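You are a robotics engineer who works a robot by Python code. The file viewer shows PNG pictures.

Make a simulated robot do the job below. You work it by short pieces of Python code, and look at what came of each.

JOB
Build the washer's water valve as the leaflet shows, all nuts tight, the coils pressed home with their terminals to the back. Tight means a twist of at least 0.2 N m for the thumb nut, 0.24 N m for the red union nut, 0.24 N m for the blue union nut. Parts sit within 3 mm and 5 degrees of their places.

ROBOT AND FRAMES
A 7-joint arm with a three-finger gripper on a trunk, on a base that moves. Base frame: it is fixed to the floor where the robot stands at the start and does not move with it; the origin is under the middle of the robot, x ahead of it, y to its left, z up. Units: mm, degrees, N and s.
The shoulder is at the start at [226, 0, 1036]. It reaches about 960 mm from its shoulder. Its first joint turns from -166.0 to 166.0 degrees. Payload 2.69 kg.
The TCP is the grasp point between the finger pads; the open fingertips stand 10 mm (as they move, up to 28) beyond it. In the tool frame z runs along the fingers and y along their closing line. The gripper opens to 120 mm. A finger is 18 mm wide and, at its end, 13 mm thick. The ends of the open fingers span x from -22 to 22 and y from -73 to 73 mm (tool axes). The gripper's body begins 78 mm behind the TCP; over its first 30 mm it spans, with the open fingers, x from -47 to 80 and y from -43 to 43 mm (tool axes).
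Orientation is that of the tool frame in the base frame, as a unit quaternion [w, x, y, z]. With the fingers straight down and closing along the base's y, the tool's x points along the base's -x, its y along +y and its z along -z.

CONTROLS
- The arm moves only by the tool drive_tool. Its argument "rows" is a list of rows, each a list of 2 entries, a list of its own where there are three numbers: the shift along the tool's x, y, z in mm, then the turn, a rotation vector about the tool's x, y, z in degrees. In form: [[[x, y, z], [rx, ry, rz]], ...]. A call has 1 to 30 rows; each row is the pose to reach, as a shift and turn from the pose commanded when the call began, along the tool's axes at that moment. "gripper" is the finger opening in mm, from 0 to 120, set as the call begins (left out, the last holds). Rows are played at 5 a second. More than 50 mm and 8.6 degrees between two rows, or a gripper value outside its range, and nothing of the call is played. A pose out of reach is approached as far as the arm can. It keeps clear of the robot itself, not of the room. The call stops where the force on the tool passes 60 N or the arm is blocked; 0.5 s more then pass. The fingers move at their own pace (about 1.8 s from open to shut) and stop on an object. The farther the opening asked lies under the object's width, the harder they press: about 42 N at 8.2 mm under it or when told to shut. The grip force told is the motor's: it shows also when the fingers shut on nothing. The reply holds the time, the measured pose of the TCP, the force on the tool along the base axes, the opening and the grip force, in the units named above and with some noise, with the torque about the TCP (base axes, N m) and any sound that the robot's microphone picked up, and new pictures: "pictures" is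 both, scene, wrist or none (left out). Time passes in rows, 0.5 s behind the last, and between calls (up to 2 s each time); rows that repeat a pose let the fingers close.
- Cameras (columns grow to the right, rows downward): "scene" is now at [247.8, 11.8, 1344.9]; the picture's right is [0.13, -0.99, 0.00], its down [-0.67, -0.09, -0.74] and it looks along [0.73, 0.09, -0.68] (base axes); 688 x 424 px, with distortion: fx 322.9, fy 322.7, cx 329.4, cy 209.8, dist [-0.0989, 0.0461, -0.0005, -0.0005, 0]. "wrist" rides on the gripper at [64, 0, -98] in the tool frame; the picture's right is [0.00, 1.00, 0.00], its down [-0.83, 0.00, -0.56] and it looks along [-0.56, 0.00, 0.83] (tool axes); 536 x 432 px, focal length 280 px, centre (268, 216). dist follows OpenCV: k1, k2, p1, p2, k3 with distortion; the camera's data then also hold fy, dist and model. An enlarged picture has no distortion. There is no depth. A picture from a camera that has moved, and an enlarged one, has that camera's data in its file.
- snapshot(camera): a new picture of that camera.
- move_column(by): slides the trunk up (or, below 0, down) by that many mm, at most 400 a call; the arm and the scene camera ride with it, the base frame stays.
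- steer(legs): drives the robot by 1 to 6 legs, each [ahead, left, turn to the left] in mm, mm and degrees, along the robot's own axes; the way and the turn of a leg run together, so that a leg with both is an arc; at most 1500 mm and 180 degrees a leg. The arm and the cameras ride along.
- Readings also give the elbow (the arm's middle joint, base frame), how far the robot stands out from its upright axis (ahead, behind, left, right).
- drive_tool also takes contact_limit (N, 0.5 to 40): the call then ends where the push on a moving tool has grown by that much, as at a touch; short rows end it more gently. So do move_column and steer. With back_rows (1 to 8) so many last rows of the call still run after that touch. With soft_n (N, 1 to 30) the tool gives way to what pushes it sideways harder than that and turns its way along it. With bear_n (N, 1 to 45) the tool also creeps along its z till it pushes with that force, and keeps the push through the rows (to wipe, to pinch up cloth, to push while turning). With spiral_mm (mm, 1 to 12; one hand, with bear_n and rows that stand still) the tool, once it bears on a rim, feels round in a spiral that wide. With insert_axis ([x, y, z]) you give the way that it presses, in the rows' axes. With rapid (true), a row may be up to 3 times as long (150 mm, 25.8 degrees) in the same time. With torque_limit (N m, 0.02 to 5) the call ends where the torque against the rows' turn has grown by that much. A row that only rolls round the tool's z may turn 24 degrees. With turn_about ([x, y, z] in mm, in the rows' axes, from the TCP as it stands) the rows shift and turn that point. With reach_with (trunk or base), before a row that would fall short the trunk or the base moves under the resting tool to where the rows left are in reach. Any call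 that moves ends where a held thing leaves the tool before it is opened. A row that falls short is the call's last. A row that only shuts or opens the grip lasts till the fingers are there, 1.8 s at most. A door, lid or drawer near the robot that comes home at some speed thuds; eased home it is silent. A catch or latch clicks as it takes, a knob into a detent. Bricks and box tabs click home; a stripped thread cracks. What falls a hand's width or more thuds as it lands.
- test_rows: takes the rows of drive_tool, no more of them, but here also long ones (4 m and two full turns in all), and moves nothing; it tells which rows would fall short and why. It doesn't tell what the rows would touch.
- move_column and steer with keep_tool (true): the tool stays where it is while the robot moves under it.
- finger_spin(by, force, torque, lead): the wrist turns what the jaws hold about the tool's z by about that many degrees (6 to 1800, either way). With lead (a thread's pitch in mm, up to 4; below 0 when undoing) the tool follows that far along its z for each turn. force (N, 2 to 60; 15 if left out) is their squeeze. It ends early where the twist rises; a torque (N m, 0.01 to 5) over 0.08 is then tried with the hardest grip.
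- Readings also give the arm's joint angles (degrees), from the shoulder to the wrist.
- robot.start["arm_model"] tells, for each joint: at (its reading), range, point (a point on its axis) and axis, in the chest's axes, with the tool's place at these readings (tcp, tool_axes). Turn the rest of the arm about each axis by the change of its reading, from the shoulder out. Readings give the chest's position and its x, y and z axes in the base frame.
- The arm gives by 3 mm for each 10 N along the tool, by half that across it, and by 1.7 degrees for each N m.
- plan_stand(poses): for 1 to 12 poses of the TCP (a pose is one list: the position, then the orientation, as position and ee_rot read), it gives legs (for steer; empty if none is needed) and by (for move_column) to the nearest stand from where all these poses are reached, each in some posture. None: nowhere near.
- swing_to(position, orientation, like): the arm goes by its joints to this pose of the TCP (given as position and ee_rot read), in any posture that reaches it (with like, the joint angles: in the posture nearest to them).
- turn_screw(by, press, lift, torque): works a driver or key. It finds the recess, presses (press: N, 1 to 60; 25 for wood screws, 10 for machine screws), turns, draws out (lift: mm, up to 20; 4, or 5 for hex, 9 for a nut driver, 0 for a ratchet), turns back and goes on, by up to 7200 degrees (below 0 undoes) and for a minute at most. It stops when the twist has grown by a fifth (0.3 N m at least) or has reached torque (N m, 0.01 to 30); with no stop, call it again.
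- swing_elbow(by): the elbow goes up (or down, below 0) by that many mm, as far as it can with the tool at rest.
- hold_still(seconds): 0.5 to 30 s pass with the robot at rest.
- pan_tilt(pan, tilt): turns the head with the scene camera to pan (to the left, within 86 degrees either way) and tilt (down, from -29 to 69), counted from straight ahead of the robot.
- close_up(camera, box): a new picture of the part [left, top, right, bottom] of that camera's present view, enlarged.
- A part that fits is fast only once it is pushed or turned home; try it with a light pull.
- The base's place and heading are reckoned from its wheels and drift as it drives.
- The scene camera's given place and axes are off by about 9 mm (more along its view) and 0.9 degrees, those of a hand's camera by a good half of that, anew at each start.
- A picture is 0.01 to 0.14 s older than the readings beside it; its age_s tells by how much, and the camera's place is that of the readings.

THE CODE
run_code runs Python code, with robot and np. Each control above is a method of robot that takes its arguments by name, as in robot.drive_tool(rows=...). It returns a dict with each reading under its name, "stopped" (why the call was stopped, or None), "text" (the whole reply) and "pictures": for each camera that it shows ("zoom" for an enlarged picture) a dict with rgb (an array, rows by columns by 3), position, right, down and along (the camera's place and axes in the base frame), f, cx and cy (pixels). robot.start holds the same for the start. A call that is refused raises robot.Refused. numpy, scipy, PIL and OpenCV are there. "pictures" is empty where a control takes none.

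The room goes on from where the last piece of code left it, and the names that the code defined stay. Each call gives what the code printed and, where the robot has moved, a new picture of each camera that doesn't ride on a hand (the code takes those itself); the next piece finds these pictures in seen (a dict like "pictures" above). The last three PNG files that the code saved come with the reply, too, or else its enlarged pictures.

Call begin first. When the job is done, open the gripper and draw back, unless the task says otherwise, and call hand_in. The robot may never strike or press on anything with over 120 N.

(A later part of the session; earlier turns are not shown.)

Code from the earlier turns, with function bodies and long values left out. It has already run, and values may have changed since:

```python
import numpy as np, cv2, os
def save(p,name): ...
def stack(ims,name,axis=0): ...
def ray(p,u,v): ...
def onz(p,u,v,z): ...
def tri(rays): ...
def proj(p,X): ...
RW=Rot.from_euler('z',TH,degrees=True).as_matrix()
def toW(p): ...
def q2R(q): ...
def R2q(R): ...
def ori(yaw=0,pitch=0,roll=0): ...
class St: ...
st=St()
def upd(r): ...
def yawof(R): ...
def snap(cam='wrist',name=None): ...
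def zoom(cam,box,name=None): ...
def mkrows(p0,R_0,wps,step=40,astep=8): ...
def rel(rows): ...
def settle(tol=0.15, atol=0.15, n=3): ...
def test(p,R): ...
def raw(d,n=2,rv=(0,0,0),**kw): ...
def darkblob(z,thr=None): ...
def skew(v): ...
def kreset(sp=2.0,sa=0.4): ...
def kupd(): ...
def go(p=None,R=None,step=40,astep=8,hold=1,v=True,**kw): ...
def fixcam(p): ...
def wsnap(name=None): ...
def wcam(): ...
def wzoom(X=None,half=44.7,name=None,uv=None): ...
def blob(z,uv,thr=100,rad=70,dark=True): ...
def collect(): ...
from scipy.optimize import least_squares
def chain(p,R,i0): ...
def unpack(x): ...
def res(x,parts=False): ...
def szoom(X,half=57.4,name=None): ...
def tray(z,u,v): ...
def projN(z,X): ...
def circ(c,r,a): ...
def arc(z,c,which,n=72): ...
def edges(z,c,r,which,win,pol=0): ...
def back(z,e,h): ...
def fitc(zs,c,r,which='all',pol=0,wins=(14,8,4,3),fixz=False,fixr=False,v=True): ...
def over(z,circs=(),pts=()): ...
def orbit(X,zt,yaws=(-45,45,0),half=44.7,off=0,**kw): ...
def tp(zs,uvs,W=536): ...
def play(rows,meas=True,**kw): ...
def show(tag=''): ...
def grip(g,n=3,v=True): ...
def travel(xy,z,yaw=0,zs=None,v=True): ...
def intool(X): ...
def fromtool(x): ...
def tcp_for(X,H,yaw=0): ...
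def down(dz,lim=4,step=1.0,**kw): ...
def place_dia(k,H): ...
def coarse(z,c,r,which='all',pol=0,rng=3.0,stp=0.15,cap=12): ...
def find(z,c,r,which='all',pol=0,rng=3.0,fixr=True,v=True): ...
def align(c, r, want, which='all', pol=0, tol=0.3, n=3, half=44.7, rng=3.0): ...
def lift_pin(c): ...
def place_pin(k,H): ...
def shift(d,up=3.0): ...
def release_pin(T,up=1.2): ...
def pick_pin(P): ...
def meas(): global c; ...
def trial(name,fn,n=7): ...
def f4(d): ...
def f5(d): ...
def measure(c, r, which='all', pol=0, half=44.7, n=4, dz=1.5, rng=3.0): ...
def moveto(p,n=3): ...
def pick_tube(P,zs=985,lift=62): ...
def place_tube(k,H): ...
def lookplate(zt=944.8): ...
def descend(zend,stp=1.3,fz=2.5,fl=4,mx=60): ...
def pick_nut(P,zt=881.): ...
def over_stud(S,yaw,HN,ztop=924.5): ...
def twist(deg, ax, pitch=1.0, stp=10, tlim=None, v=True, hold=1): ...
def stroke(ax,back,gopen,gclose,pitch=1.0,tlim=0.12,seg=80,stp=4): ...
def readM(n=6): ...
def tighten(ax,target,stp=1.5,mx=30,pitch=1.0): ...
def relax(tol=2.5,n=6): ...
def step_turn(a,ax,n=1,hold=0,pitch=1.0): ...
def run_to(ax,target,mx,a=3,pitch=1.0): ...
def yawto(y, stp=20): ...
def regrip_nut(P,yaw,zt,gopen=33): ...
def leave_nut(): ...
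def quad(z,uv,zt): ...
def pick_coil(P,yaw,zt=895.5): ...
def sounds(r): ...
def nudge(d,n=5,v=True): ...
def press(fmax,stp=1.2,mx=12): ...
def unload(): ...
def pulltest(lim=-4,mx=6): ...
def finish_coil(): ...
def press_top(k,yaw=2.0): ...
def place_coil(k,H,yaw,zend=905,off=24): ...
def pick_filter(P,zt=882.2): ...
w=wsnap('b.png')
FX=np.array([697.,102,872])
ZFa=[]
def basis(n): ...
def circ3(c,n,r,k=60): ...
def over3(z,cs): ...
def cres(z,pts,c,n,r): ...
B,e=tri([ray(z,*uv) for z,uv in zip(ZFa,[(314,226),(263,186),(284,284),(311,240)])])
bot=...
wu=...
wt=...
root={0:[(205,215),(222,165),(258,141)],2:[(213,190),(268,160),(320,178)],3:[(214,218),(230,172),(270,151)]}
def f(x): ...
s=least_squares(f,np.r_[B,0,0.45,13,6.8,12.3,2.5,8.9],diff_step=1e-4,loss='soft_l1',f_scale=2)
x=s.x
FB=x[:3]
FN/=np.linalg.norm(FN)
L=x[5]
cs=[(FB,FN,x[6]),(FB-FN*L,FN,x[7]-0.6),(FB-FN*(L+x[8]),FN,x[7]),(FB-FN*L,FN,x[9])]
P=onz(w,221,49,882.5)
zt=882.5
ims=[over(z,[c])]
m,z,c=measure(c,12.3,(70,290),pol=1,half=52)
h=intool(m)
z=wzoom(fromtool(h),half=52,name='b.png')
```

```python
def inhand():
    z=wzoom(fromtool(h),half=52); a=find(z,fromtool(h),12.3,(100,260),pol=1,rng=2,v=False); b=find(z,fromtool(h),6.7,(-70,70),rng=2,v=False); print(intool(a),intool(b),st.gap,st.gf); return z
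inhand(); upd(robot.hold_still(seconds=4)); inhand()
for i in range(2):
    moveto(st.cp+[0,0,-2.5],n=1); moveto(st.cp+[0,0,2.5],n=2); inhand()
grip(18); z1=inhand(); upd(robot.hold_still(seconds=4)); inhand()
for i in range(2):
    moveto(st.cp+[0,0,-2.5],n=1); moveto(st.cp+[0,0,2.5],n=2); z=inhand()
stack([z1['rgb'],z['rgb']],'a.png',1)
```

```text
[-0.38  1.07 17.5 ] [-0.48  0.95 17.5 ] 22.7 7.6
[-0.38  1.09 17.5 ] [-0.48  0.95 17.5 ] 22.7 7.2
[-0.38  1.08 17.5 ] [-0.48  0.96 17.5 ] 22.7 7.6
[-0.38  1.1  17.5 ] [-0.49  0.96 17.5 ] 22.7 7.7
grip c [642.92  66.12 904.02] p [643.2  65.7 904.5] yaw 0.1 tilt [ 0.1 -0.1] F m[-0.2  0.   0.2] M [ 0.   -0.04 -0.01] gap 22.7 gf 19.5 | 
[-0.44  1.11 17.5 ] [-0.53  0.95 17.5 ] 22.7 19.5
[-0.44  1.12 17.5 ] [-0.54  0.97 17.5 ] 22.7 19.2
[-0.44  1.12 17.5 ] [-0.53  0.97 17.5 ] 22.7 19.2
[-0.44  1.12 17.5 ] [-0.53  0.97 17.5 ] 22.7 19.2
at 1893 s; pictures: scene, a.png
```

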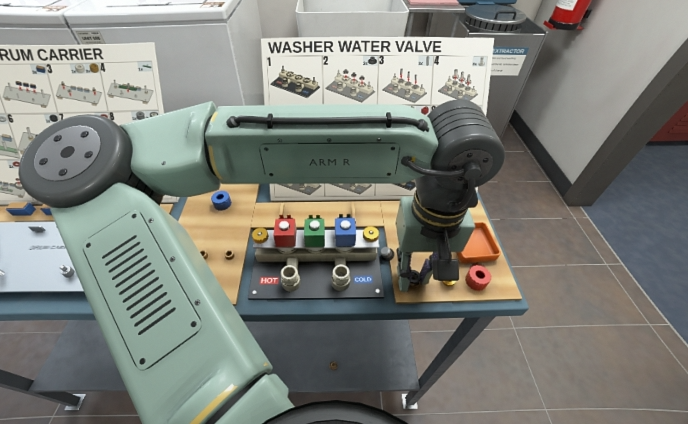

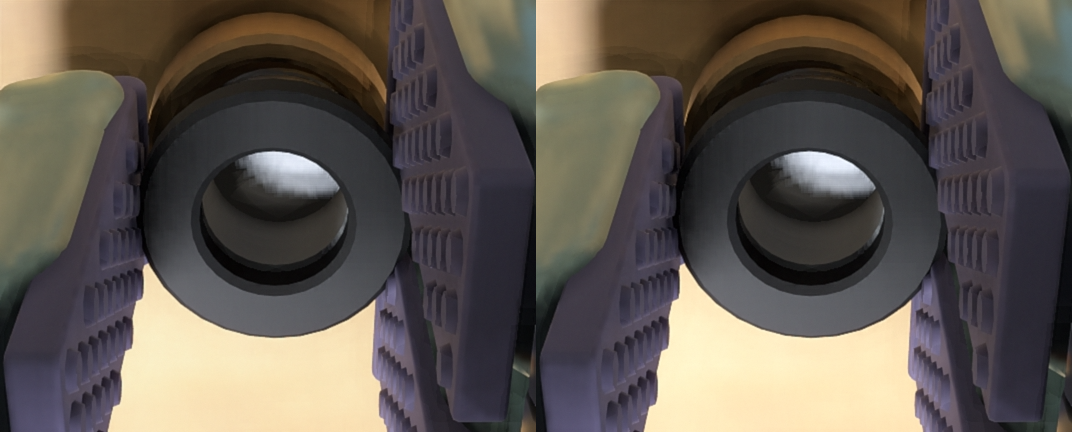

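```python
def inhand():
    z=wzoom(fromtool(h),half=52); a=find(z,fromtool(h),12.3,(100,260),pol=1,rng=2,v=False); b=find(z,fromtool(h),6.7,(-70,70),rng=2,v=False); print(st.cp[2].round(1),intool(a)[:2],intool(b)[:2],st.gap,st.gf); return z,intool(b)
ok=True
for dz in (2,1.5,1.5,1.5,2,3):
    moveto(st.cp+[0,0,dz],n=3); z,b=inhand()
    if np.linalg.norm(b[:2]-[-0.53,0.97])>0.35: ok=False; print('moved'); break
if ok:
    upd(robot.hold_still(seconds=3)); z,b=inhand()
save(z,'a.png'); szoom(fromtool(h),half=25,name='c.png');
```

```text
906.0 [-0.44  1.12] [-0.53  0.98] 22.7 19.1
907.5 [-0.44  1.12] [-0.53  0.97] 22.7 19.5
909.0 [-0.44  1.12] [-0.53  0.97] 22.7 18.9
910.5 [-0.44  1.13] [-0.53  0.98] 22.7 18.9
912.5 [-0.44  1.12] [-0.53  0.98] 22.3 18.6
915.5 [-0.44  1.12] [-0.53  0.97] 22.3 19.1
915.5 [-0.44  1.12] [-0.52  0.98] 22.3 18.9
at 1900 s; pictures: scene, a.png, c.png
```

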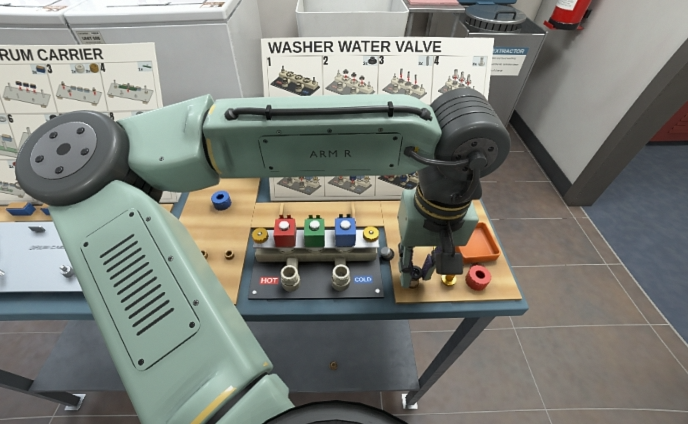

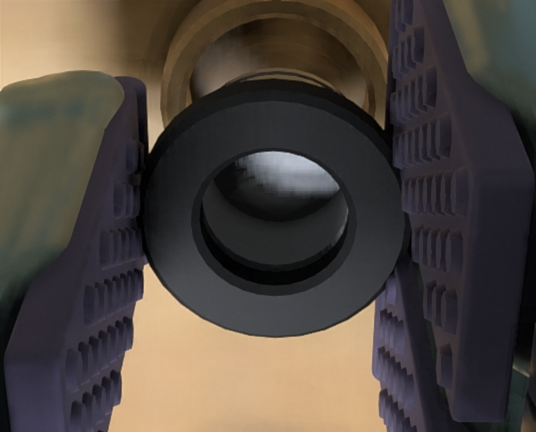

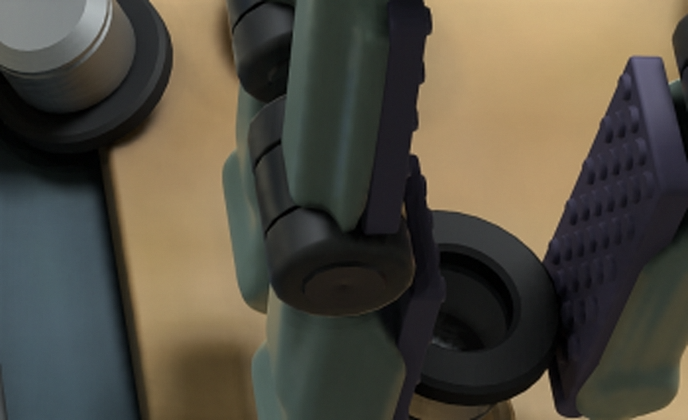

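```python
HF=np.array([-0.5,1.0,34.6])
go([st.cp[0],st.cp[1],968],0,step=4,v=False); inhand()
IN=[np.array([638.8,261.8,902.2]),np.array([641.7,181.3,902.2])]
p=tcp_for(IN[1]+[0,0,31],HF)+[16,0,0]; go(p,0,step=6,hold=2,v=False); inhand()
m,z,c=measure(np.r_[IN[1]-[0,0,0.5],9.42],9.42,(-100,100),pol=1,n=5); ims=[over(z,[c])]
go(tcp_for(np.r_[m[:2],920],HF),0,step=4,v=False); go(tcp_for(np.r_[m[:2],905],HF),0,step=3,hold=2); z,b=inhand(); ims.append(z['rgb'])
F=descend(926,stp=1.1,fz=2.0)
z,b=inhand(); ims.append(z['rgb']); stack(ims,'a.png',1); print(fromtool(HF)); st.S=snap('scene'); szoom(fromtool(h),half=25,name='c.png');
```

```text
968.0 [-0.45  1.13] [-0.52  0.98] 22.3 19.0
967.8 [-1.23  1.36] [-0.53  0.97] 22.3 18.7
measure [641.47 181.71 901.7    9.42] sd [0.05 0.09]
go c [640.98 180.71 939.67] p [641.1 180.7 940.3] yaw 0.1 tilt [ 0.1 -0.1] F m[-0.   0.1  0.3] M [-0.01 -0.   -0.01] gap 22.3 gf 19.1 | 
939.7 [-2.14  0.07] [-0.52  0.97] 22.3 19.1
938.6:[ 0.2  0.4 -0.1] 937.5:[ 0.2 -0.1  0.3] 936.4:[ 0.2  0.6 -0.2] 935.3:[ 0.2  0.1 -0.1] 934.2:[-0.1 -0.1  0.1] 933.1:[-0.  -0.2 -0.4] 932.0:[-0.   0.   0.2] 930.9:[ 0.2  0.1 -0.2] 929.8:[0.3 0.1 1.1] 928.7:[ 0.2 -0.3  2.4] M [ 0.06 -0.03 -0.07]
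928.7 [-0.45  1.15] [-0.49  0.96] 22.3 19.4
[641.48 181.71 894.07]
at 1929 s; pictures: scene, a.png, c.png
```

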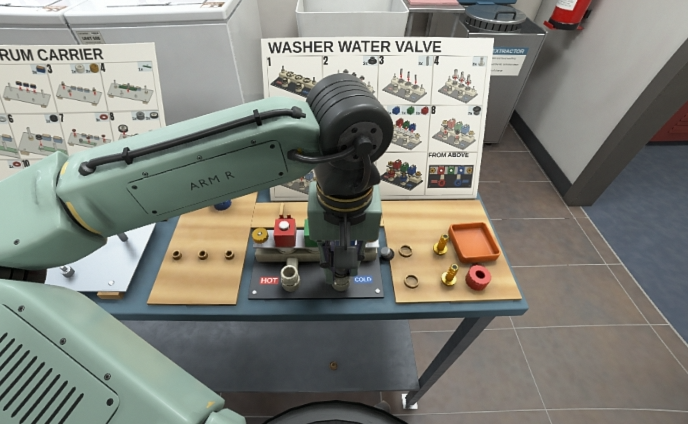

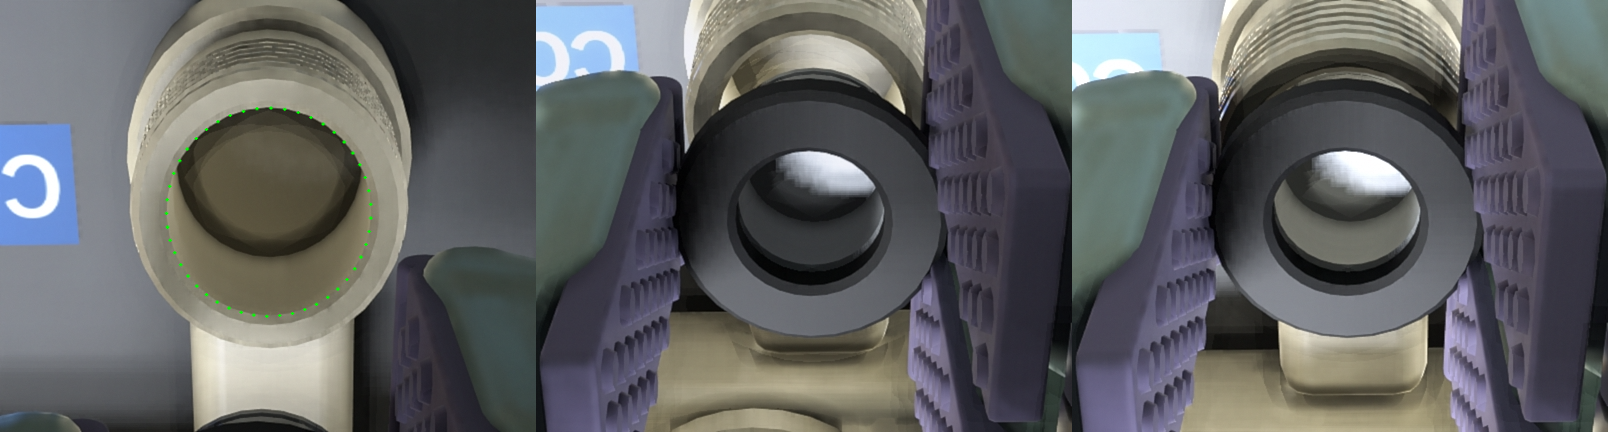

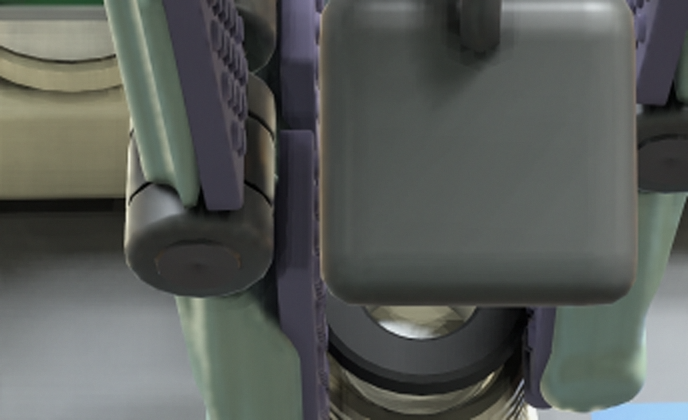

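```python
nudge([0,0,1.3]); r=grip(32); print(sounds(st.r))
go(st.cp+[0,0,25],0,step=5,hold=2)
z=wzoom(IN[1]+[0,0,3]); c=find(z,np.r_[m[:2],906.3],12.1,'all',rng=2,fixr=False); save({'rgb':over(z,[c])},'a.png')
go([660,120,990],0,step=20); st.S=snap('scene'); szoom(IN[1],half=25,name='c.png');
```

```text
nudge c [640.98 180.71 929.97] p [641.1 180.5 930.5] Fm [-0.   0.2  0.3] M [-0.01 -0.03 -0.03] gap 22.3 
grip c [640.98 180.71 929.97] p [641.1 180.5 930.5] yaw 0.1 tilt [ 0.1 -0.1] F m[-0.2 -0.2  0.1] M [-0.01 -0.   -0.01] gap 31.6 gf 0.0 | 
[]
go c [641.   180.91 955.02] p [641.2 182.3 955.4] yaw 0.1 tilt [ 0.1 -0.1] F m[-0.2 -0.3  0.1] M [-0.02  0.    0.01] gap 31.6 gf 0.1 | 
fit [641.73 182.39 906.3   12.19] n [63] med res 0.03
go c [660.11 120.03 989.99] p [660.9 120.3 989.9] yaw 0.1 tilt [0.1 0. ] F [-0.   0.3  0.1] M [-0.04  0.02  0.  ] gap 31.6 gf 0.0 |
at 1935 s; pictures: scene, a.png, c.png
```

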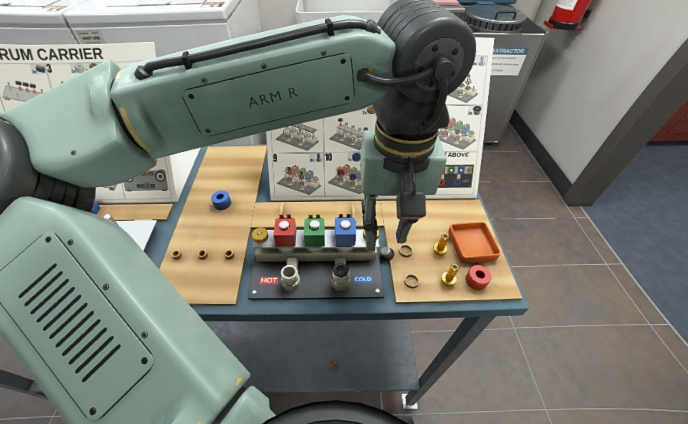

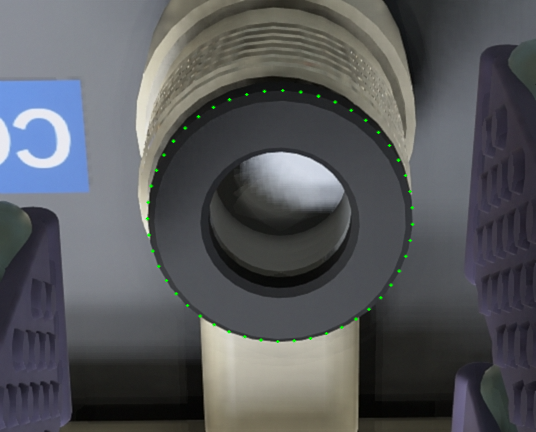

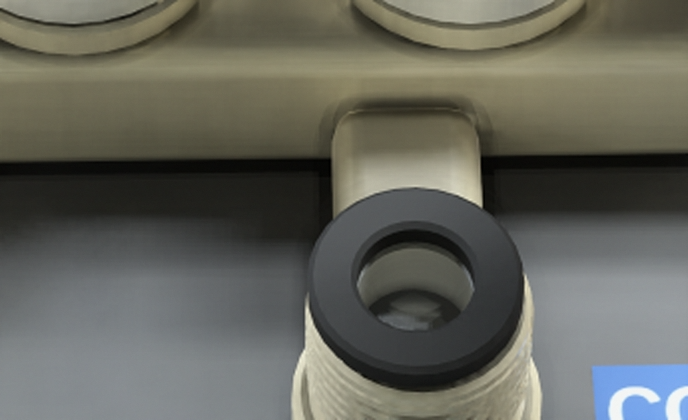

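```python
print(test([690.5,102,894],88))
grip(44,v=False); go([690.5,102,975],0,v=False); yawto(88); print(st.q)
go([690.5,102,935],88,step=8,hold=2,contact_limit=4)
z=wzoom(FX,half=90,name='a.png')
go([690.5,102,905],88,step=3,hold=2,contact_limit=3)
z=wzoom(FX,half=90,name='b.png'); st.S=snap('scene'); szoom(FX+[0,0,15],half=35,name='c.png');
```

```text
every row is in reach
[ -55.1  113.4   71.6  125.  -119.5  -90.7 -161.9]
go c [690.61 101.97 935.03] p [691.6 101.7 935.3] yaw 87.8 tilt [-0.   0.2] F m[ 0.1  0.1 -0.5] M [ 0.    0.   -0.02] gap 43.5 gf 0.0 | 
go c [690.64 101.9  905.12] p [692.  101.  906.2] yaw 87.8 tilt [-0.   0.2] F m[-0.3  0.3 -0.3] M [ 0.   -0.01 -0.01] gap 43.5 gf 0.0 |
at 1944 s; pictures: scene, a.png, b.png, c.png
```

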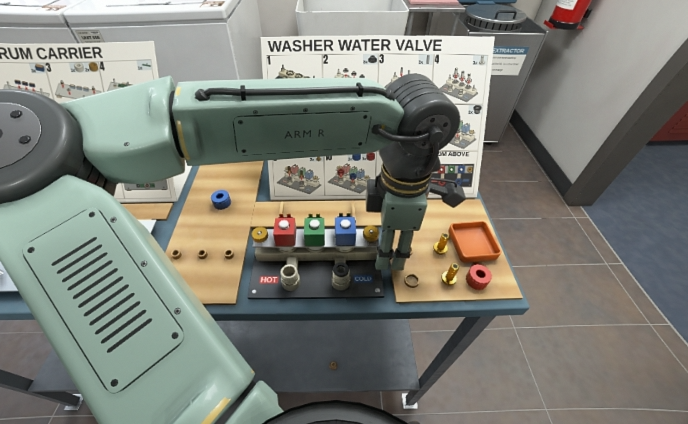

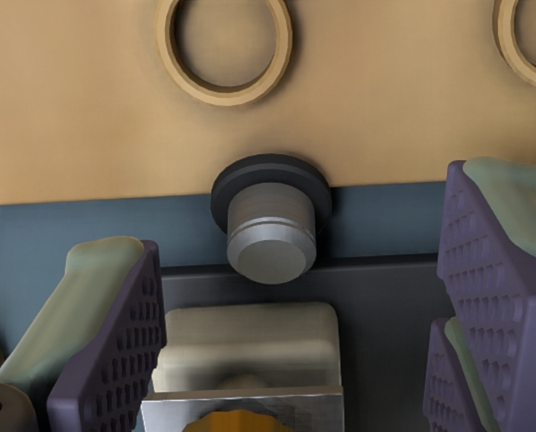

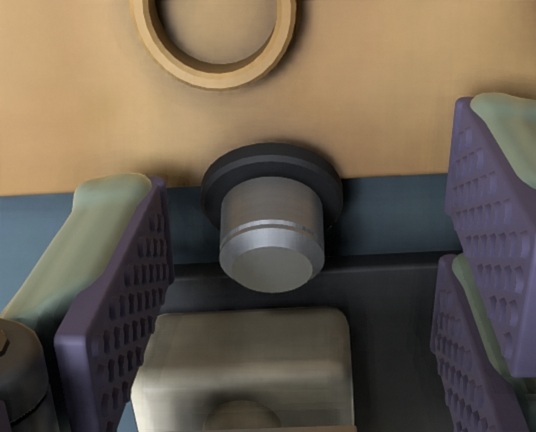

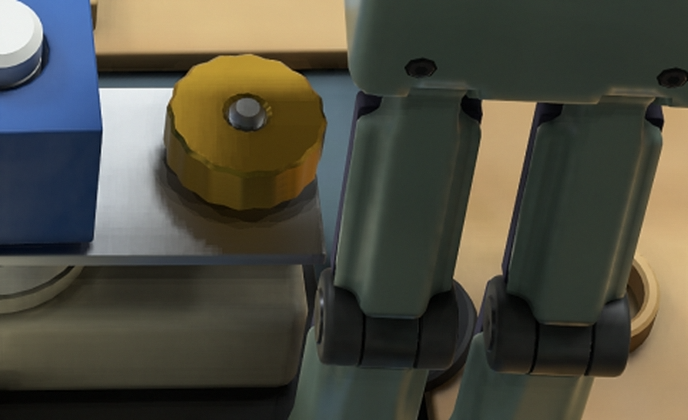

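```python
go([690.6,104.2,894.6],88,step=1.5,hold=2,contact_limit=3)
go([678,104.2,894.6],88,step=1.2,hold=2,contact_limit=4)
z1=wzoom(FX-[10,0,0],half=80)
if not st.r['stopped']:
    go([651,103.7,894.6],88,step=1.2,hold=2,contact_limit=4)
z2=wzoom(FX-[37,0,0],half=80); stack([z1['rgb'],z2['rgb']],'a.png',1)
```

```text
go c [690.57 104.21 894.59] p [690.3 104.2 894.5] yaw 87.8 tilt [-0.   0.2] F m[-0.   0.2 -0.4] M [ 0.01 -0.01 -0.03] gap 43.5 gf 0.1 | 
go c [678.03 104.23 894.69] p [678.4 104.5 895.7] yaw 87.8 tilt [-0.   0.2] F m[-0.1  0.1  0.3] M [0.02 0.05 0.03] gap 43.5 gf 0.1 | 
STOP c [659.9  103.87 894.63] p [659.9 104.3 895.6] yaw 88.1 tilt [-0.2  0.1] F [ 1.1 -0.4  3.9] M [ 0.06  0.1  -0.02] gap 43.5 gf 0.1 | ["stopped in row 18: the force on the tool changed by as much as was asked; the commanded pose now lies on the row's line, as far along as the tool got"]
at 1953 s; pictures: scene, a.png
```

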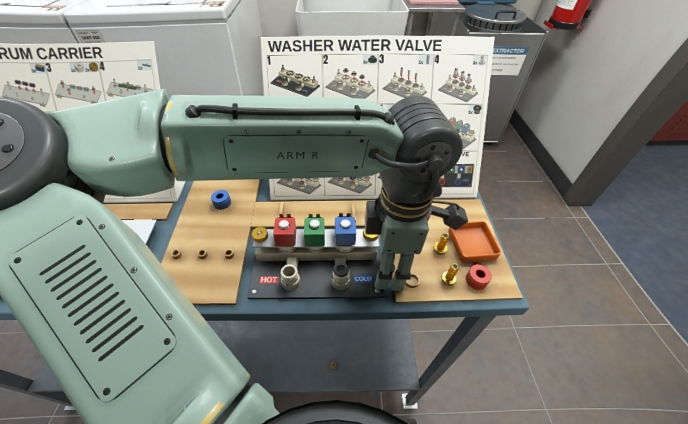

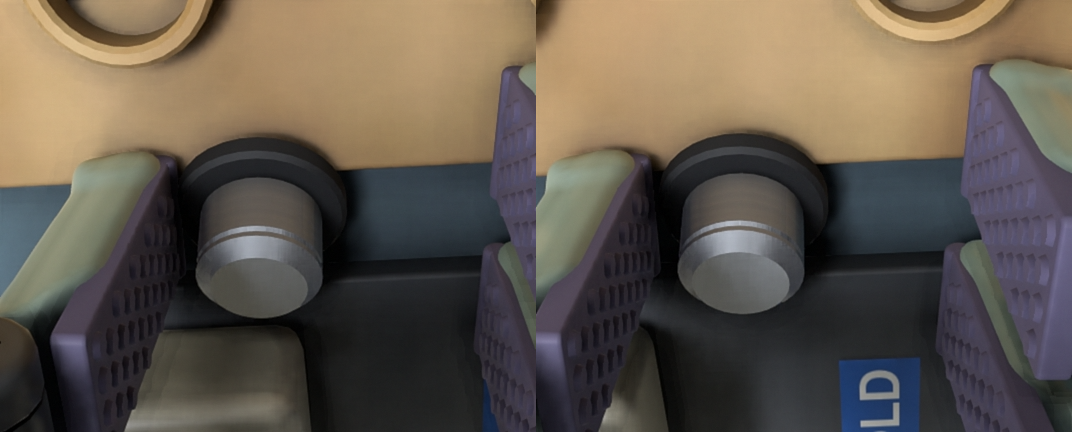

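```python
moveto(st.cp+[3,0,2]); go(st.cp+[0,0,30],88,step=4,v=False)
FX=np.array([669.7,102,872]); ZFb=[]
for p,y in [([669.7,98,950],88),([669.7,98,965],0),([669.7,98,965],-60)]:
    go([p[0],p[1],965],st.tR,v=False); go(p,y,hold=2,v=False); ZFb.append(wzoom(FX))
stack([z['rgb'] for z in ZFb],'a.png',1)
w2=wsnap('b.png')
```

```text
at 1964 s; pictures: scene, a.png, b.png
```

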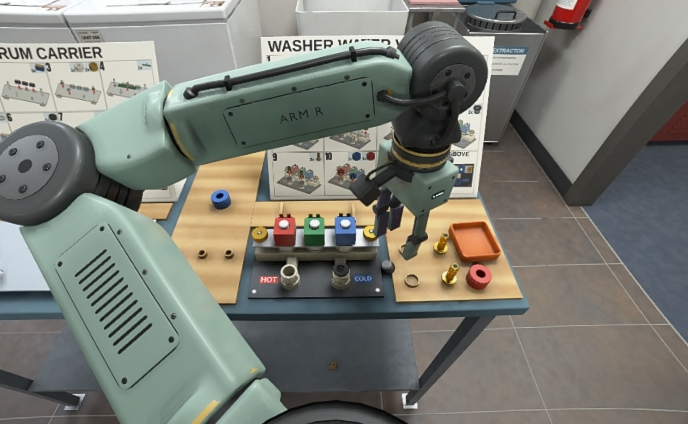

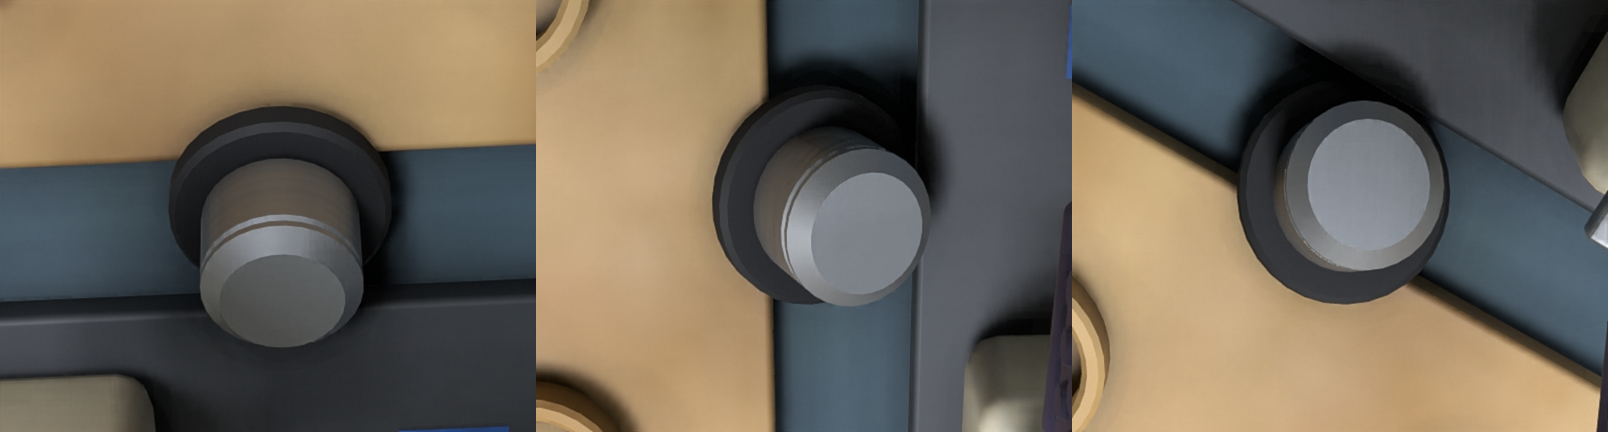

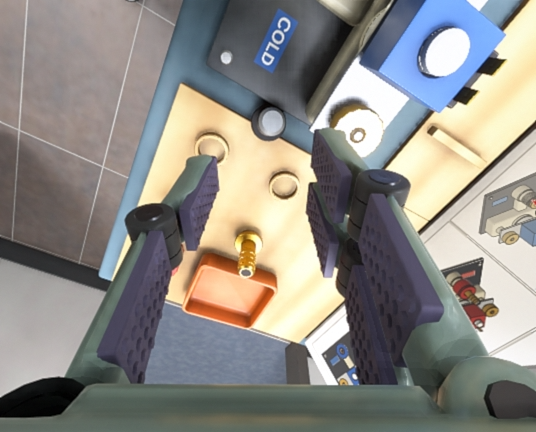

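```python
bot={0:[(219,300),(345,298),(281,254),(283,346)],1:[(275,241),(386,222),(340,172),(320,294)],2:[(236,187),(358,181),(294,119),(299,249)]}
ch={0:[(200,287),(364,285),(280,232)],1:[(252,240),(394,212),(345,151),(312,306)],2:[(216,190),(372,180),(290,100),(296,271)]}
wt={0:[(169,200),(391,200),(280,106),(205,132)],1:[(176,205),(200,130),(290,86),(215,278)],2:[(166,190),(275,303),(200,275),(345,280)]}
root={0:[(280,158),(222,180),(340,180)],1:[(218,205),(240,148)]}
def f(x):
    B=x[:3]; n=np.array([x[3],x[4],1.]); n/=np.linalg.norm(n); L,rb,rw,tw,rc=x[5:10]; r=[]; O=x[10:].reshape(3,3)
    for k,p in bot.items(): r+=cres(ZFb[k],np.array(p,float),B+O[k],n,rb)
    for k,p in ch.items(): r+=cres(ZFb[k],np.array(p,float),B+O[k]-n*2.3,n,rc)
    for k,p in wt.items(): r+=cres(ZFb[k],np.array(p,float),B+O[k]-n*(L+(tw if k<2 else 1.5)),n,rw)
    for k,p in root.items(): r+=cres(ZFb[k],np.array(p,float),B+O[k]-n*L,n,rc)
    return r+[(rw-12.2)*10,(tw-2.8)*5]+list(O.ravel()/0.4)
B,e=tri([ray(z,*uv) for z,uv in zip(ZFb,[(282,300),(330,232),(297,184)])]); print(B,e)
s=least_squares(f,np.r_[B,0,0.5,13.5,6.5,12.2,2.8,8.85,np.zeros(9)+1e-2],diff_step=None,loss='soft_l1',f_scale=2); x=s.x; print(x,np.std(s.fun))
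FB=x[:3]; FN=np.array([x[3],x[4],1.]); FN/=np.linalg.norm(FN); L=x[5]; O=x[10:].reshape(3,3); print('tilt',np.degrees(np.arccos(FN[2])),FN,'U',FB-FN*L)
stack([over3(z,[(FB+o,FN,x[6]),(FB+o-FN*2.3,FN,x[9]),(FB+o-FN*(L+x[8]),FN,x[7]),(FB+o-FN*L,FN,x[9])]) for z,o in zip(ZFb,O)],'a.png',1)
print('screw',onz(w2,226,57,868))
```

```text
[668.81 108.5  880.06] [0.57, 0.18, 0.54]
[668.84 108.63 880.87  -0.01   0.4   12.7    6.62  12.28   3.36   8.59  -0.57  -0.31  -0.1    0.04   0.21  -0.17   0.5    0.09   0.28] 1.5860944207911847
tilt 21.706545554598026 [-0.01  0.37  0.93] U [668.99 103.93 869.07]
screw [626.97 123.66 868.  ]
at 1964 s; pictures: a.png
```

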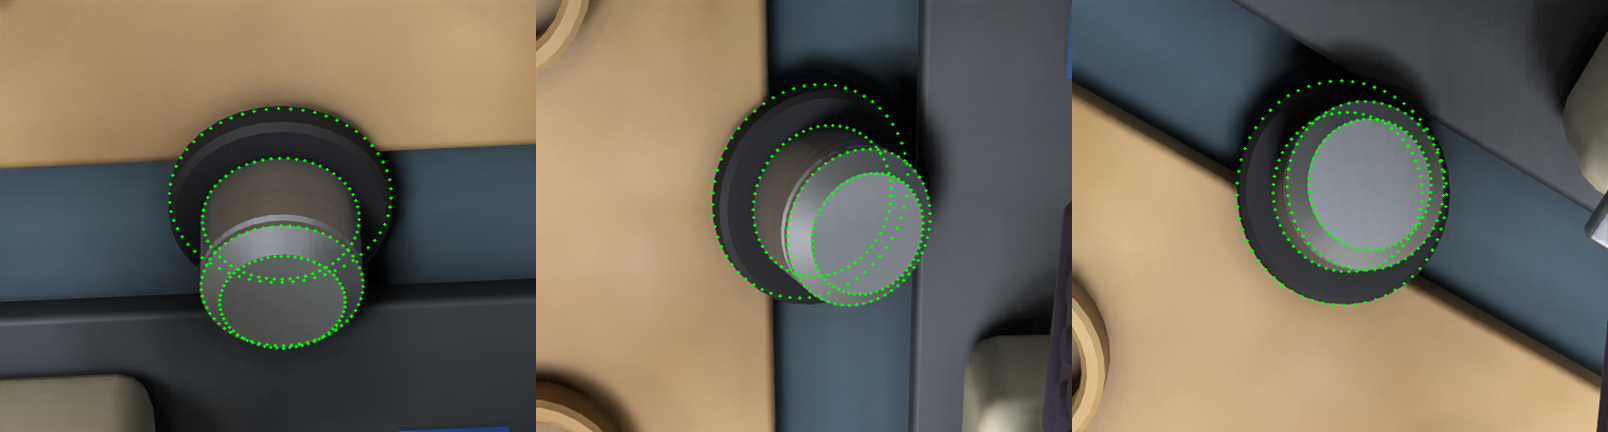

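```python
U=FB-FN*L; Rg=ori(90,10); print(Rg[:,2])
Ptip=U+3.0*FN; pg=Ptip-Rg@np.array([-5.65,0,26.0]); print(pg, test(pg,Rg))
grip(26,v=False); go([669,100,965],0,v=False); yawto(88)
go(pg-Rg[:,2]*50,Rg,step=8,astep=4,hold=1); print(st.q)
go(pg-Rg[:,2]*14,Rg,step=4,hold=2,contact_limit=3)
def model(U,n): return [(U+n*12.7,n,6.6),(U+n*10.4,n,8.6),(U-n*3.3,n,12.25),(U,n,8.6)]
z=wzoom(U+FN*5,half=52); save({'rgb':over3(z,model(U,FN))},'a.png')
```

```text
[-0.   -0.17 -0.98]
[668.95 103.99 898.45] every row is in reach
go c [668.97 112.66 947.75] p [669.1 112.4 948.6] yaw 90.1 tilt [  0.1 -10.1] F [-0.5 -0.8 -0.7] M [0.02 0.03 0.  ] gap 25.4 gf 0.0 | 
[ -63.7  104.7   69.6  132.6 -117.5  -84.7 -162.6]
go c [668.94 106.35 912.28] p [668.8 105.3 912.9] yaw 90.2 tilt [ 0.2 -9.9] F m[ 0.3 -0.  -0.5] M [-0.    0.01  0.  ] gap 25.4 gf 0.1 |
at 1973 s; pictures: scene, a.png
```

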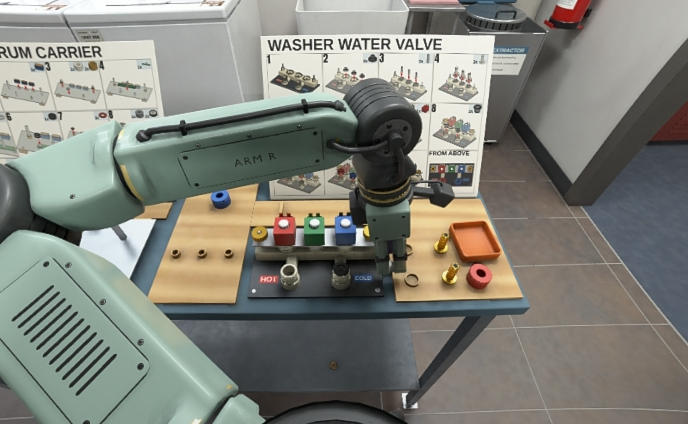

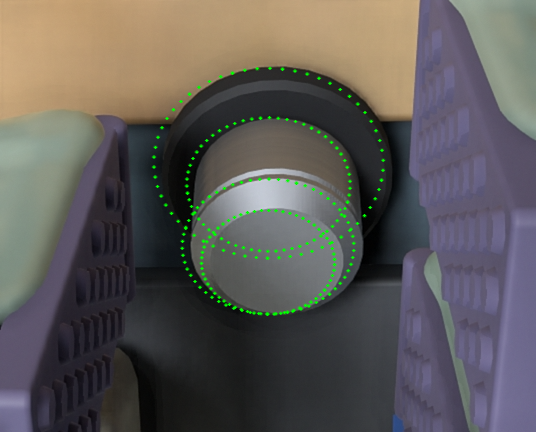

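```python
U=U+[-0.85,0,0]; pg=pg+[-0.85,0,0]
go(pg-Rg[:,2]*6,Rg,step=2.5,hold=1,contact_limit=3)
go(pg,Rg,step=1.5,hold=2,contact_limit=3)
z1=wzoom(U+FN*5,half=52)
grip(13.0)
z2=wzoom(U+FN*5,half=52); stack([over3(z1,model(U,FN)),over3(z2,model(U,FN))],'a.png',1)
hU=intool(U); hN=st.cR.T@FN; print(hU,hN)
```

```text
go c [668.22 105.03 904.36] p [669.3 105.  904.4] yaw 90.2 tilt [ 0.2 -9.9] F [-0.1  0.6  0.3] M [-0.01  0.03  0.01] gap 25.4 gf 0.2 | 
go c [668.16 104.   898.34] p [668.6 104.1 896.7] yaw 90.2 tilt [ 0.2 -9.9] F m[ 0.1 -0.1  0. ] M [ 0.   -0.04  0.  ] gap 25.4 gf 0.1 | 
grip c [668.16 104.   898.34] p [668.6 104.1 896.7] yaw 90.2 tilt [ 0.2 -9.9] F m[-0.2 -0.   0.2] M [ 0.   -0.03  0.02] gap 16.9 gf 14.7 | 
[-5.01  0.02 28.83] [-0.2   0.01 -0.98]
at 1978 s; pictures: scene, a.png
```

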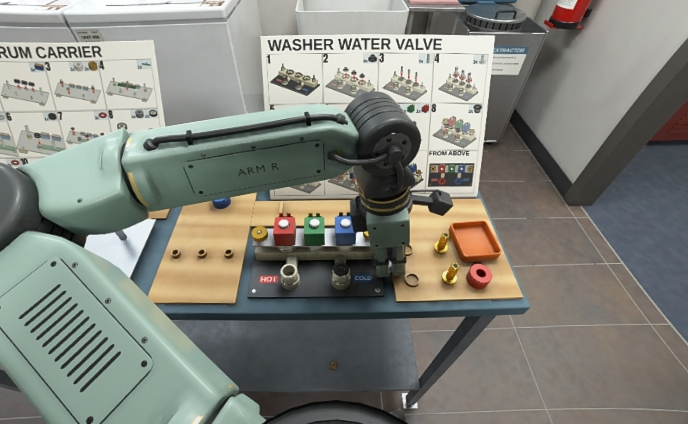

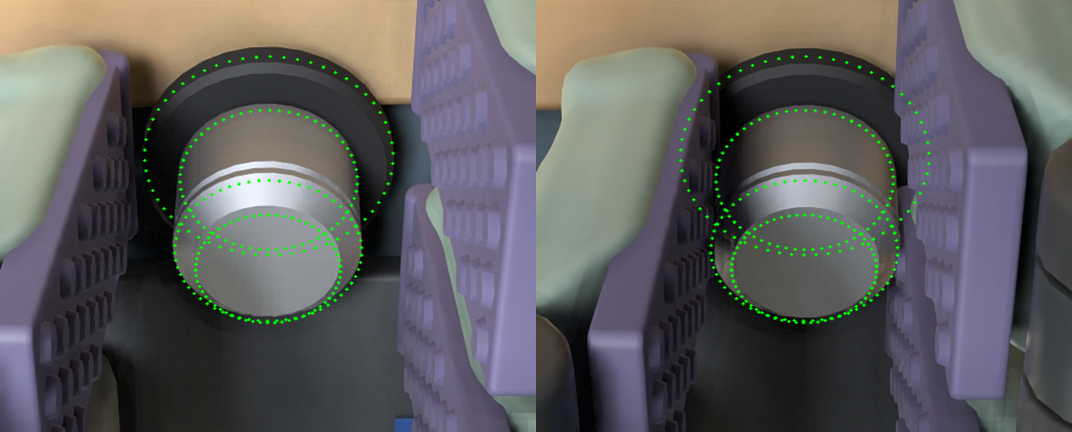

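```python
grip(12)
zs=[wzoom(uv=(268,205),half=52)]
for dz in (2,2,3):
    moveto(st.cp+[0,0,dz],n=3); 
zs.append(wzoom(uv=(268,205),half=52)); upd(robot.hold_still(seconds=3)); zs.append(wzoom(uv=(268,205),half=52)); show()
stack([z['rgb'] for z in zs],'a.png',1)
def testpath(wps):
    return robot.test_rows(rows=rel([(np.array(p,float),R) for p,R in wps]))['text']
for az in (-180,-150,-210):
    Rl=ori(az,66); pl=np.array([745,420,880])-Rl@np.array([-6,0,26])
    print(az,testpath([([668,104,990],ori(90,0)),([668,104,990],ori(0)),([720,420,990],ori(0)),([720,420,990],ori(-90)),([720,420,990],ori(az)),([720,420,990],ori(az,33)),(pl+[0,0,60],Rl),(pl,Rl)]))
```

```text
grip c [668.16 104.   898.34] p [668.6 104.1 896.7] yaw 90.2 tilt [ 0.2 -9.9] F m[-0.2 -0.3 -0.2] M [0.03 0.   0.  ] gap 16.9 gf 20.3 | 
 c [668.16 104.   905.34] p [668.  104.7 905.7] yaw 90.2 tilt [ 0.2 -9.9] F m[0.1 0.  0. ] M [ 0.01  0.01 -0.03] gap 16.9 gf 20.1 | 
-180 would fall short: row 4, 5, 6, 7, 8 (row 4: the arm would meet the robot's body; short by 0.0 mm and 116.0 degrees; another posture of the arm reaches the last pose; with reach_with the robot looks for a place from which the rows are in reach)
-150 would fall short: row 4, 5, 6, 7, 8 (row 4: the arm would meet the robot's body; short by 0.0 mm and 116.0 degrees; the last pose is in reach with the trunk moved by -250.0 mm; with reach_with the robot looks for a place from which the rows are in reach)
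-210 would fall short: row 4, 5, 8 (row 4: the arm would meet the robot's body; short by 0.0 mm and 116.0 degrees; another posture of the arm reaches the last pose; with reach_with the robot looks for a place from which the rows are in reach)
at 1984 s; pictures: scene, a.png
```

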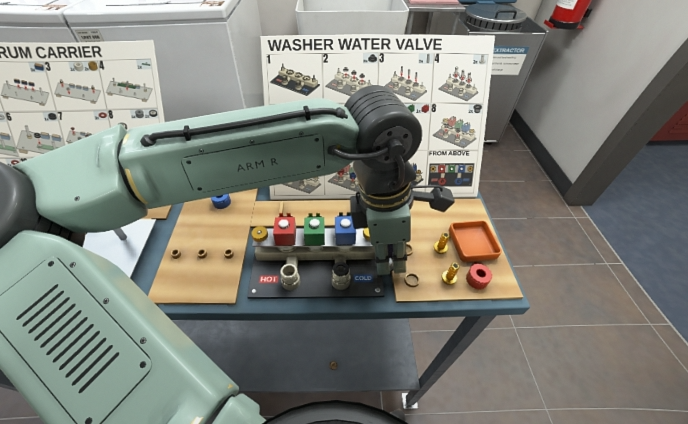

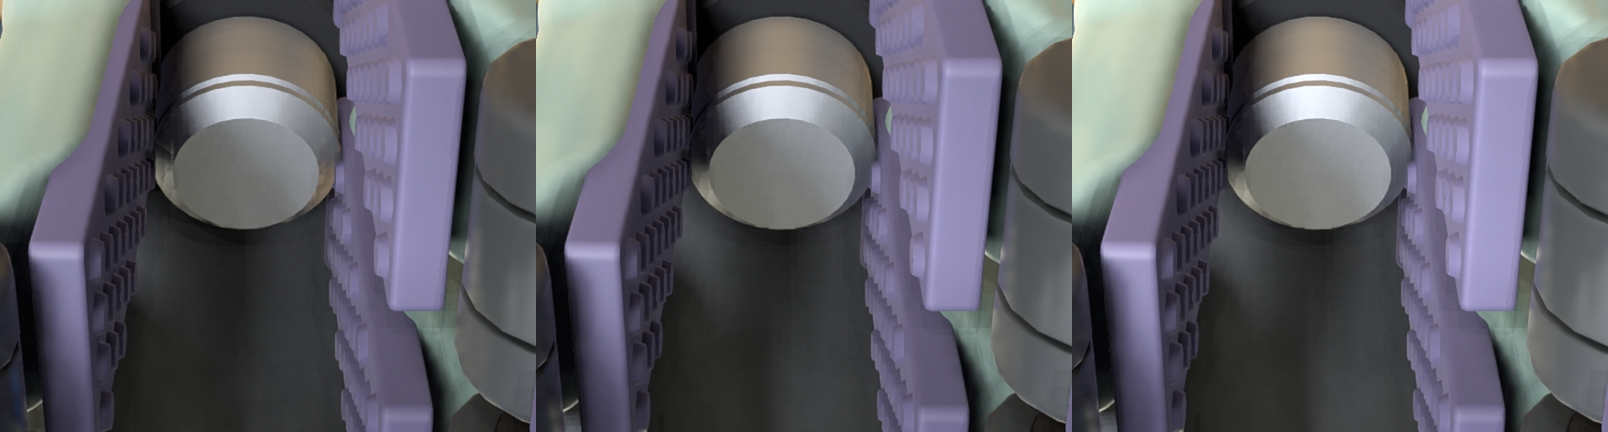

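```python
go(st.cp+[-6,0,30],Rg,step=4,v=False); go([660,100,990],ori(88),step=8,astep=3,v=False)
yawto(0,stp=10); go([660,400,995],0,step=15,v=False); go([745,420,990],0,step=15,v=False); yawto(-180,stp=10); show(); print(st.q,RW.T@st.r['elbow'])
z=wzoom(uv=(268,205),half=52,name='a.png')
for az in (-180,-160,-140,-200):
  for X in (745,775):
    Rl=ori(az,66); pl=np.array([X,420,880])-Rl@np.array([-6,0,26])
    print(az,X,testpath([([X,420,960],ori(az)),(pl+[0,0,60],ori(az,33)),(pl+[0,0,60],Rl),(pl,Rl)]))
```

```text
c [744.88 420.24 989.87] p [744.7 420.8 989.8] yaw -179.9 tilt [0.1 0. ] F [-0.6 -1.   0.1] M [-0.03  0.02  0.01] gap 16.9 gf 20.2 | 
[ -84.7  104.    72.1  104.6 -108.5 -103.1  155.7] [ 412.39  533.98 1133.3 ]
-180 745 would fall short: row 4 (row 4: the arm would meet the robot's body; short by 49.0 mm and 0.0 degrees; another posture of the arm reaches the last pose; with reach_with the robot looks for a place from which the rows are in reach)
-180 775 would fall short: row 4 (row 4: the arm would meet the robot's body; short by 10.0 mm and 0.0 degrees; another posture of the arm reaches the last pose; with reach_with the robot looks for a place from which the rows are in reach)
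-160 745 would fall short: row 3, 4 (row 3: joint 4 at its end (1 is at the shoulder); short by 1.0 mm and 16.0 degrees; the last pose is in reach with the trunk moved by -200.0 mm; with reach_with the robot looks for a place from which the rows are in reach)
-160 775 would fall short: row 3, 4 (row 3: joint 4 at its end (1 is at the shoulder); short by 1.0 mm and 8.0 degrees; the last pose is in reach with the trunk moved by -150.0 mm; with reach_with the robot looks for a place from which the rows are in reach)
-140 745 would fall short: row 3, 4 (row 3: joint 4 at its end (1 is at the shoulder); short by 1.0 mm and 16.0 degrees; the last pose is in reach with the trunk moved by -200.0 mm; with reach_with the robot looks for a place from which the rows are in reach)
-140 775 would fall short: row 3, 4 (row 3: joint 4 at its end (1 is at the shoulder); short by 1.0 mm and 7.0 degrees; the last pose is in reach with the trunk moved by -150.0 mm; with reach_with the robot looks for a place from which the rows are in reach)
-200 745 would fall short: row 2, 3, 4 (row 2: joint 6, 7 at its end (1 is at the shoulder); short by 14.0 mm and 25.0 degrees; another posture of the arm reaches the last pose; with reach_with the robot looks for a place from which the rows are in reach)
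-200 775 would fall short: row 2, 3, 4 (row 2: joint 6, 7 at its end (1 is at the shoulder); short by 18.0 mm and 31.0 degrees; another posture of the arm reaches the last pose; with reach_with the robot looks for a place from which the rows are in reach)
at 2001 s; pictures: scene, a.png
```

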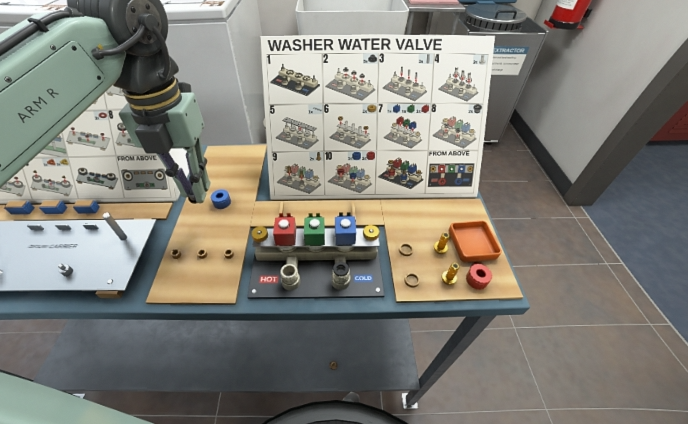

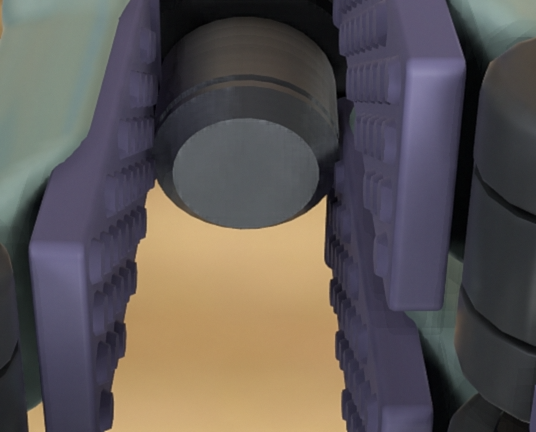

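```python
REFb=[]
r=upd(robot.steer(legs=[[-170,0,0]],keep_tool=True)); print(r['text'])
st.cp=st.p.copy(); st.cR=st.R.copy(); kreset(1.2,0.3)
for p in ([745,420,985],[748,420,990],[745,423,990],[745,420,987],[745,420,990]): go(p,-180,v=False)
show(); print(st.q,RW.T@st.r['elbow'])
z=wzoom(uv=(268,205),half=52,name='a.png')
for az in (-180,-165,-150):
  for X in (745,):
    Rl=ori(az,66); pl=np.array([X,420,880])-Rl@np.array([-6,0,26])
    print(az,X,testpath([([X,420,960],ori(az)),(pl+[0,0,60],ori(az,33)),(pl+[0,0,60],Rl),(pl,Rl)]))
```

```text
clock: 2005.2
position: [839.4, 158.2, 989.3]
ee_rot: [0.0, 0.987, -0.163, 0.001]
contact_force: [0.5, 0.0, 0.5]
moment: [0.01, 0.0, 0.01]
finger_gap: 16.9
grip_force: 19.7
joint angles: [-56.9, 105.3, 81.8, 66.8, -101.1, -103.3, 167.5]
elbow: [523.5, 311.9, 1137.7]
trunk travel left (down, up): [-613.0, 1.0]
robot x, y, heading: [19.2, 197.8, -18.7]
stands out: [880.0, 306.0, 339.0, 306.0]
chest position: [134.1, 155.1, 1035.5]
chest axes: [[0.9461, -0.3239, -0.0002], [0.3239, 0.9461, 0.0], [0.0002, -0.0001, 1.0]]
head pan, tilt: [0.1, 48.0]
 c [744.96 419.81 989.96] p [744.8 419.  989.8] yaw -179.9 tilt [ 0.1 -0.1] F [-0.   0.3  0. ] M [-0.01  0.02  0.  ] gap 16.9 gf 20.1 | 
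[ -56.6  105.    81.4   66.5 -100.7 -103.6  167.6] [ 396.58  459.9  1136.4 ]
-180 745 every row is in reach
-165 745 every row is in reach
-150 745 every row is in reach
at 2008 s; pictures: scene, a.png
```

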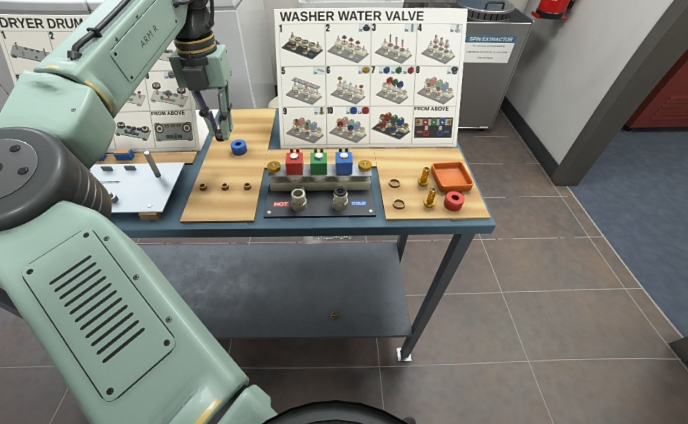

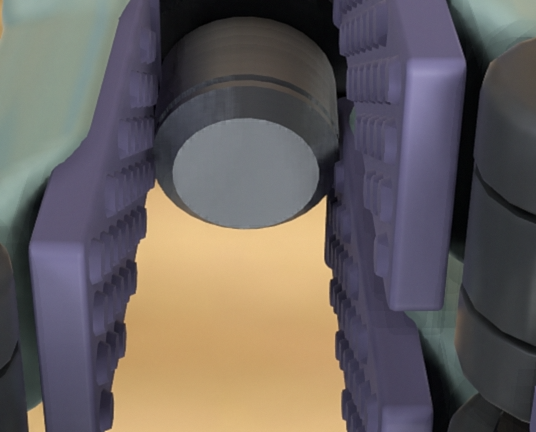

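```python
AZ=-172; Rl=ori(AZ,70); WC=np.array([-4,0,30.5])
pl=np.array([748,420,881.0])-Rl@WC; print(pl)
print(testpath([([745,420,975],ori(AZ)),(pl+[0,0,70],ori(AZ,35)),(pl+[0,0,70],Rl),(pl,Rl)]))
go([745,420,975],AZ,v=False); go(pl+[0,0,75],ori(AZ,35),step=8,astep=3); print(st.q,RW.T@st.r['elbow'])
go(pl+[0,0,70],Rl,step=8,astep=3,hold=2); print(st.q,RW.T@st.r['elbow'])
wsnap('a.png');
```

```text
[720.97 416.2  895.19]
every row is in reach
go c [721.11 416.25 970.15] p [721.9 416.6 969.9] yaw -172.0 tilt [32.4  4.5] F [-0.3  0.5 -0.4] M [ 0.02  0.03 -0.03] gap 16.9 gf 20.1 | 
[-81.8  97.5  76.3 108.5 -80.8 -72.4 141.8] [ 261.23  538.17 1092.4 ]
go c [720.97 416.25 965.35] p [721.  416.5 966.4] yaw -172.2 tilt [53.3  7.3] F m[-0.1  0.3  0.3] M [ 0.   -0.01  0.02] gap 16.9 gf 20.4 | 
[-94.   80.   81.4 127.9 -36.1 -52.1 125.9] [190.54 544.36 969.9 ]
at 2014 s; pictures: scene, a.png
```

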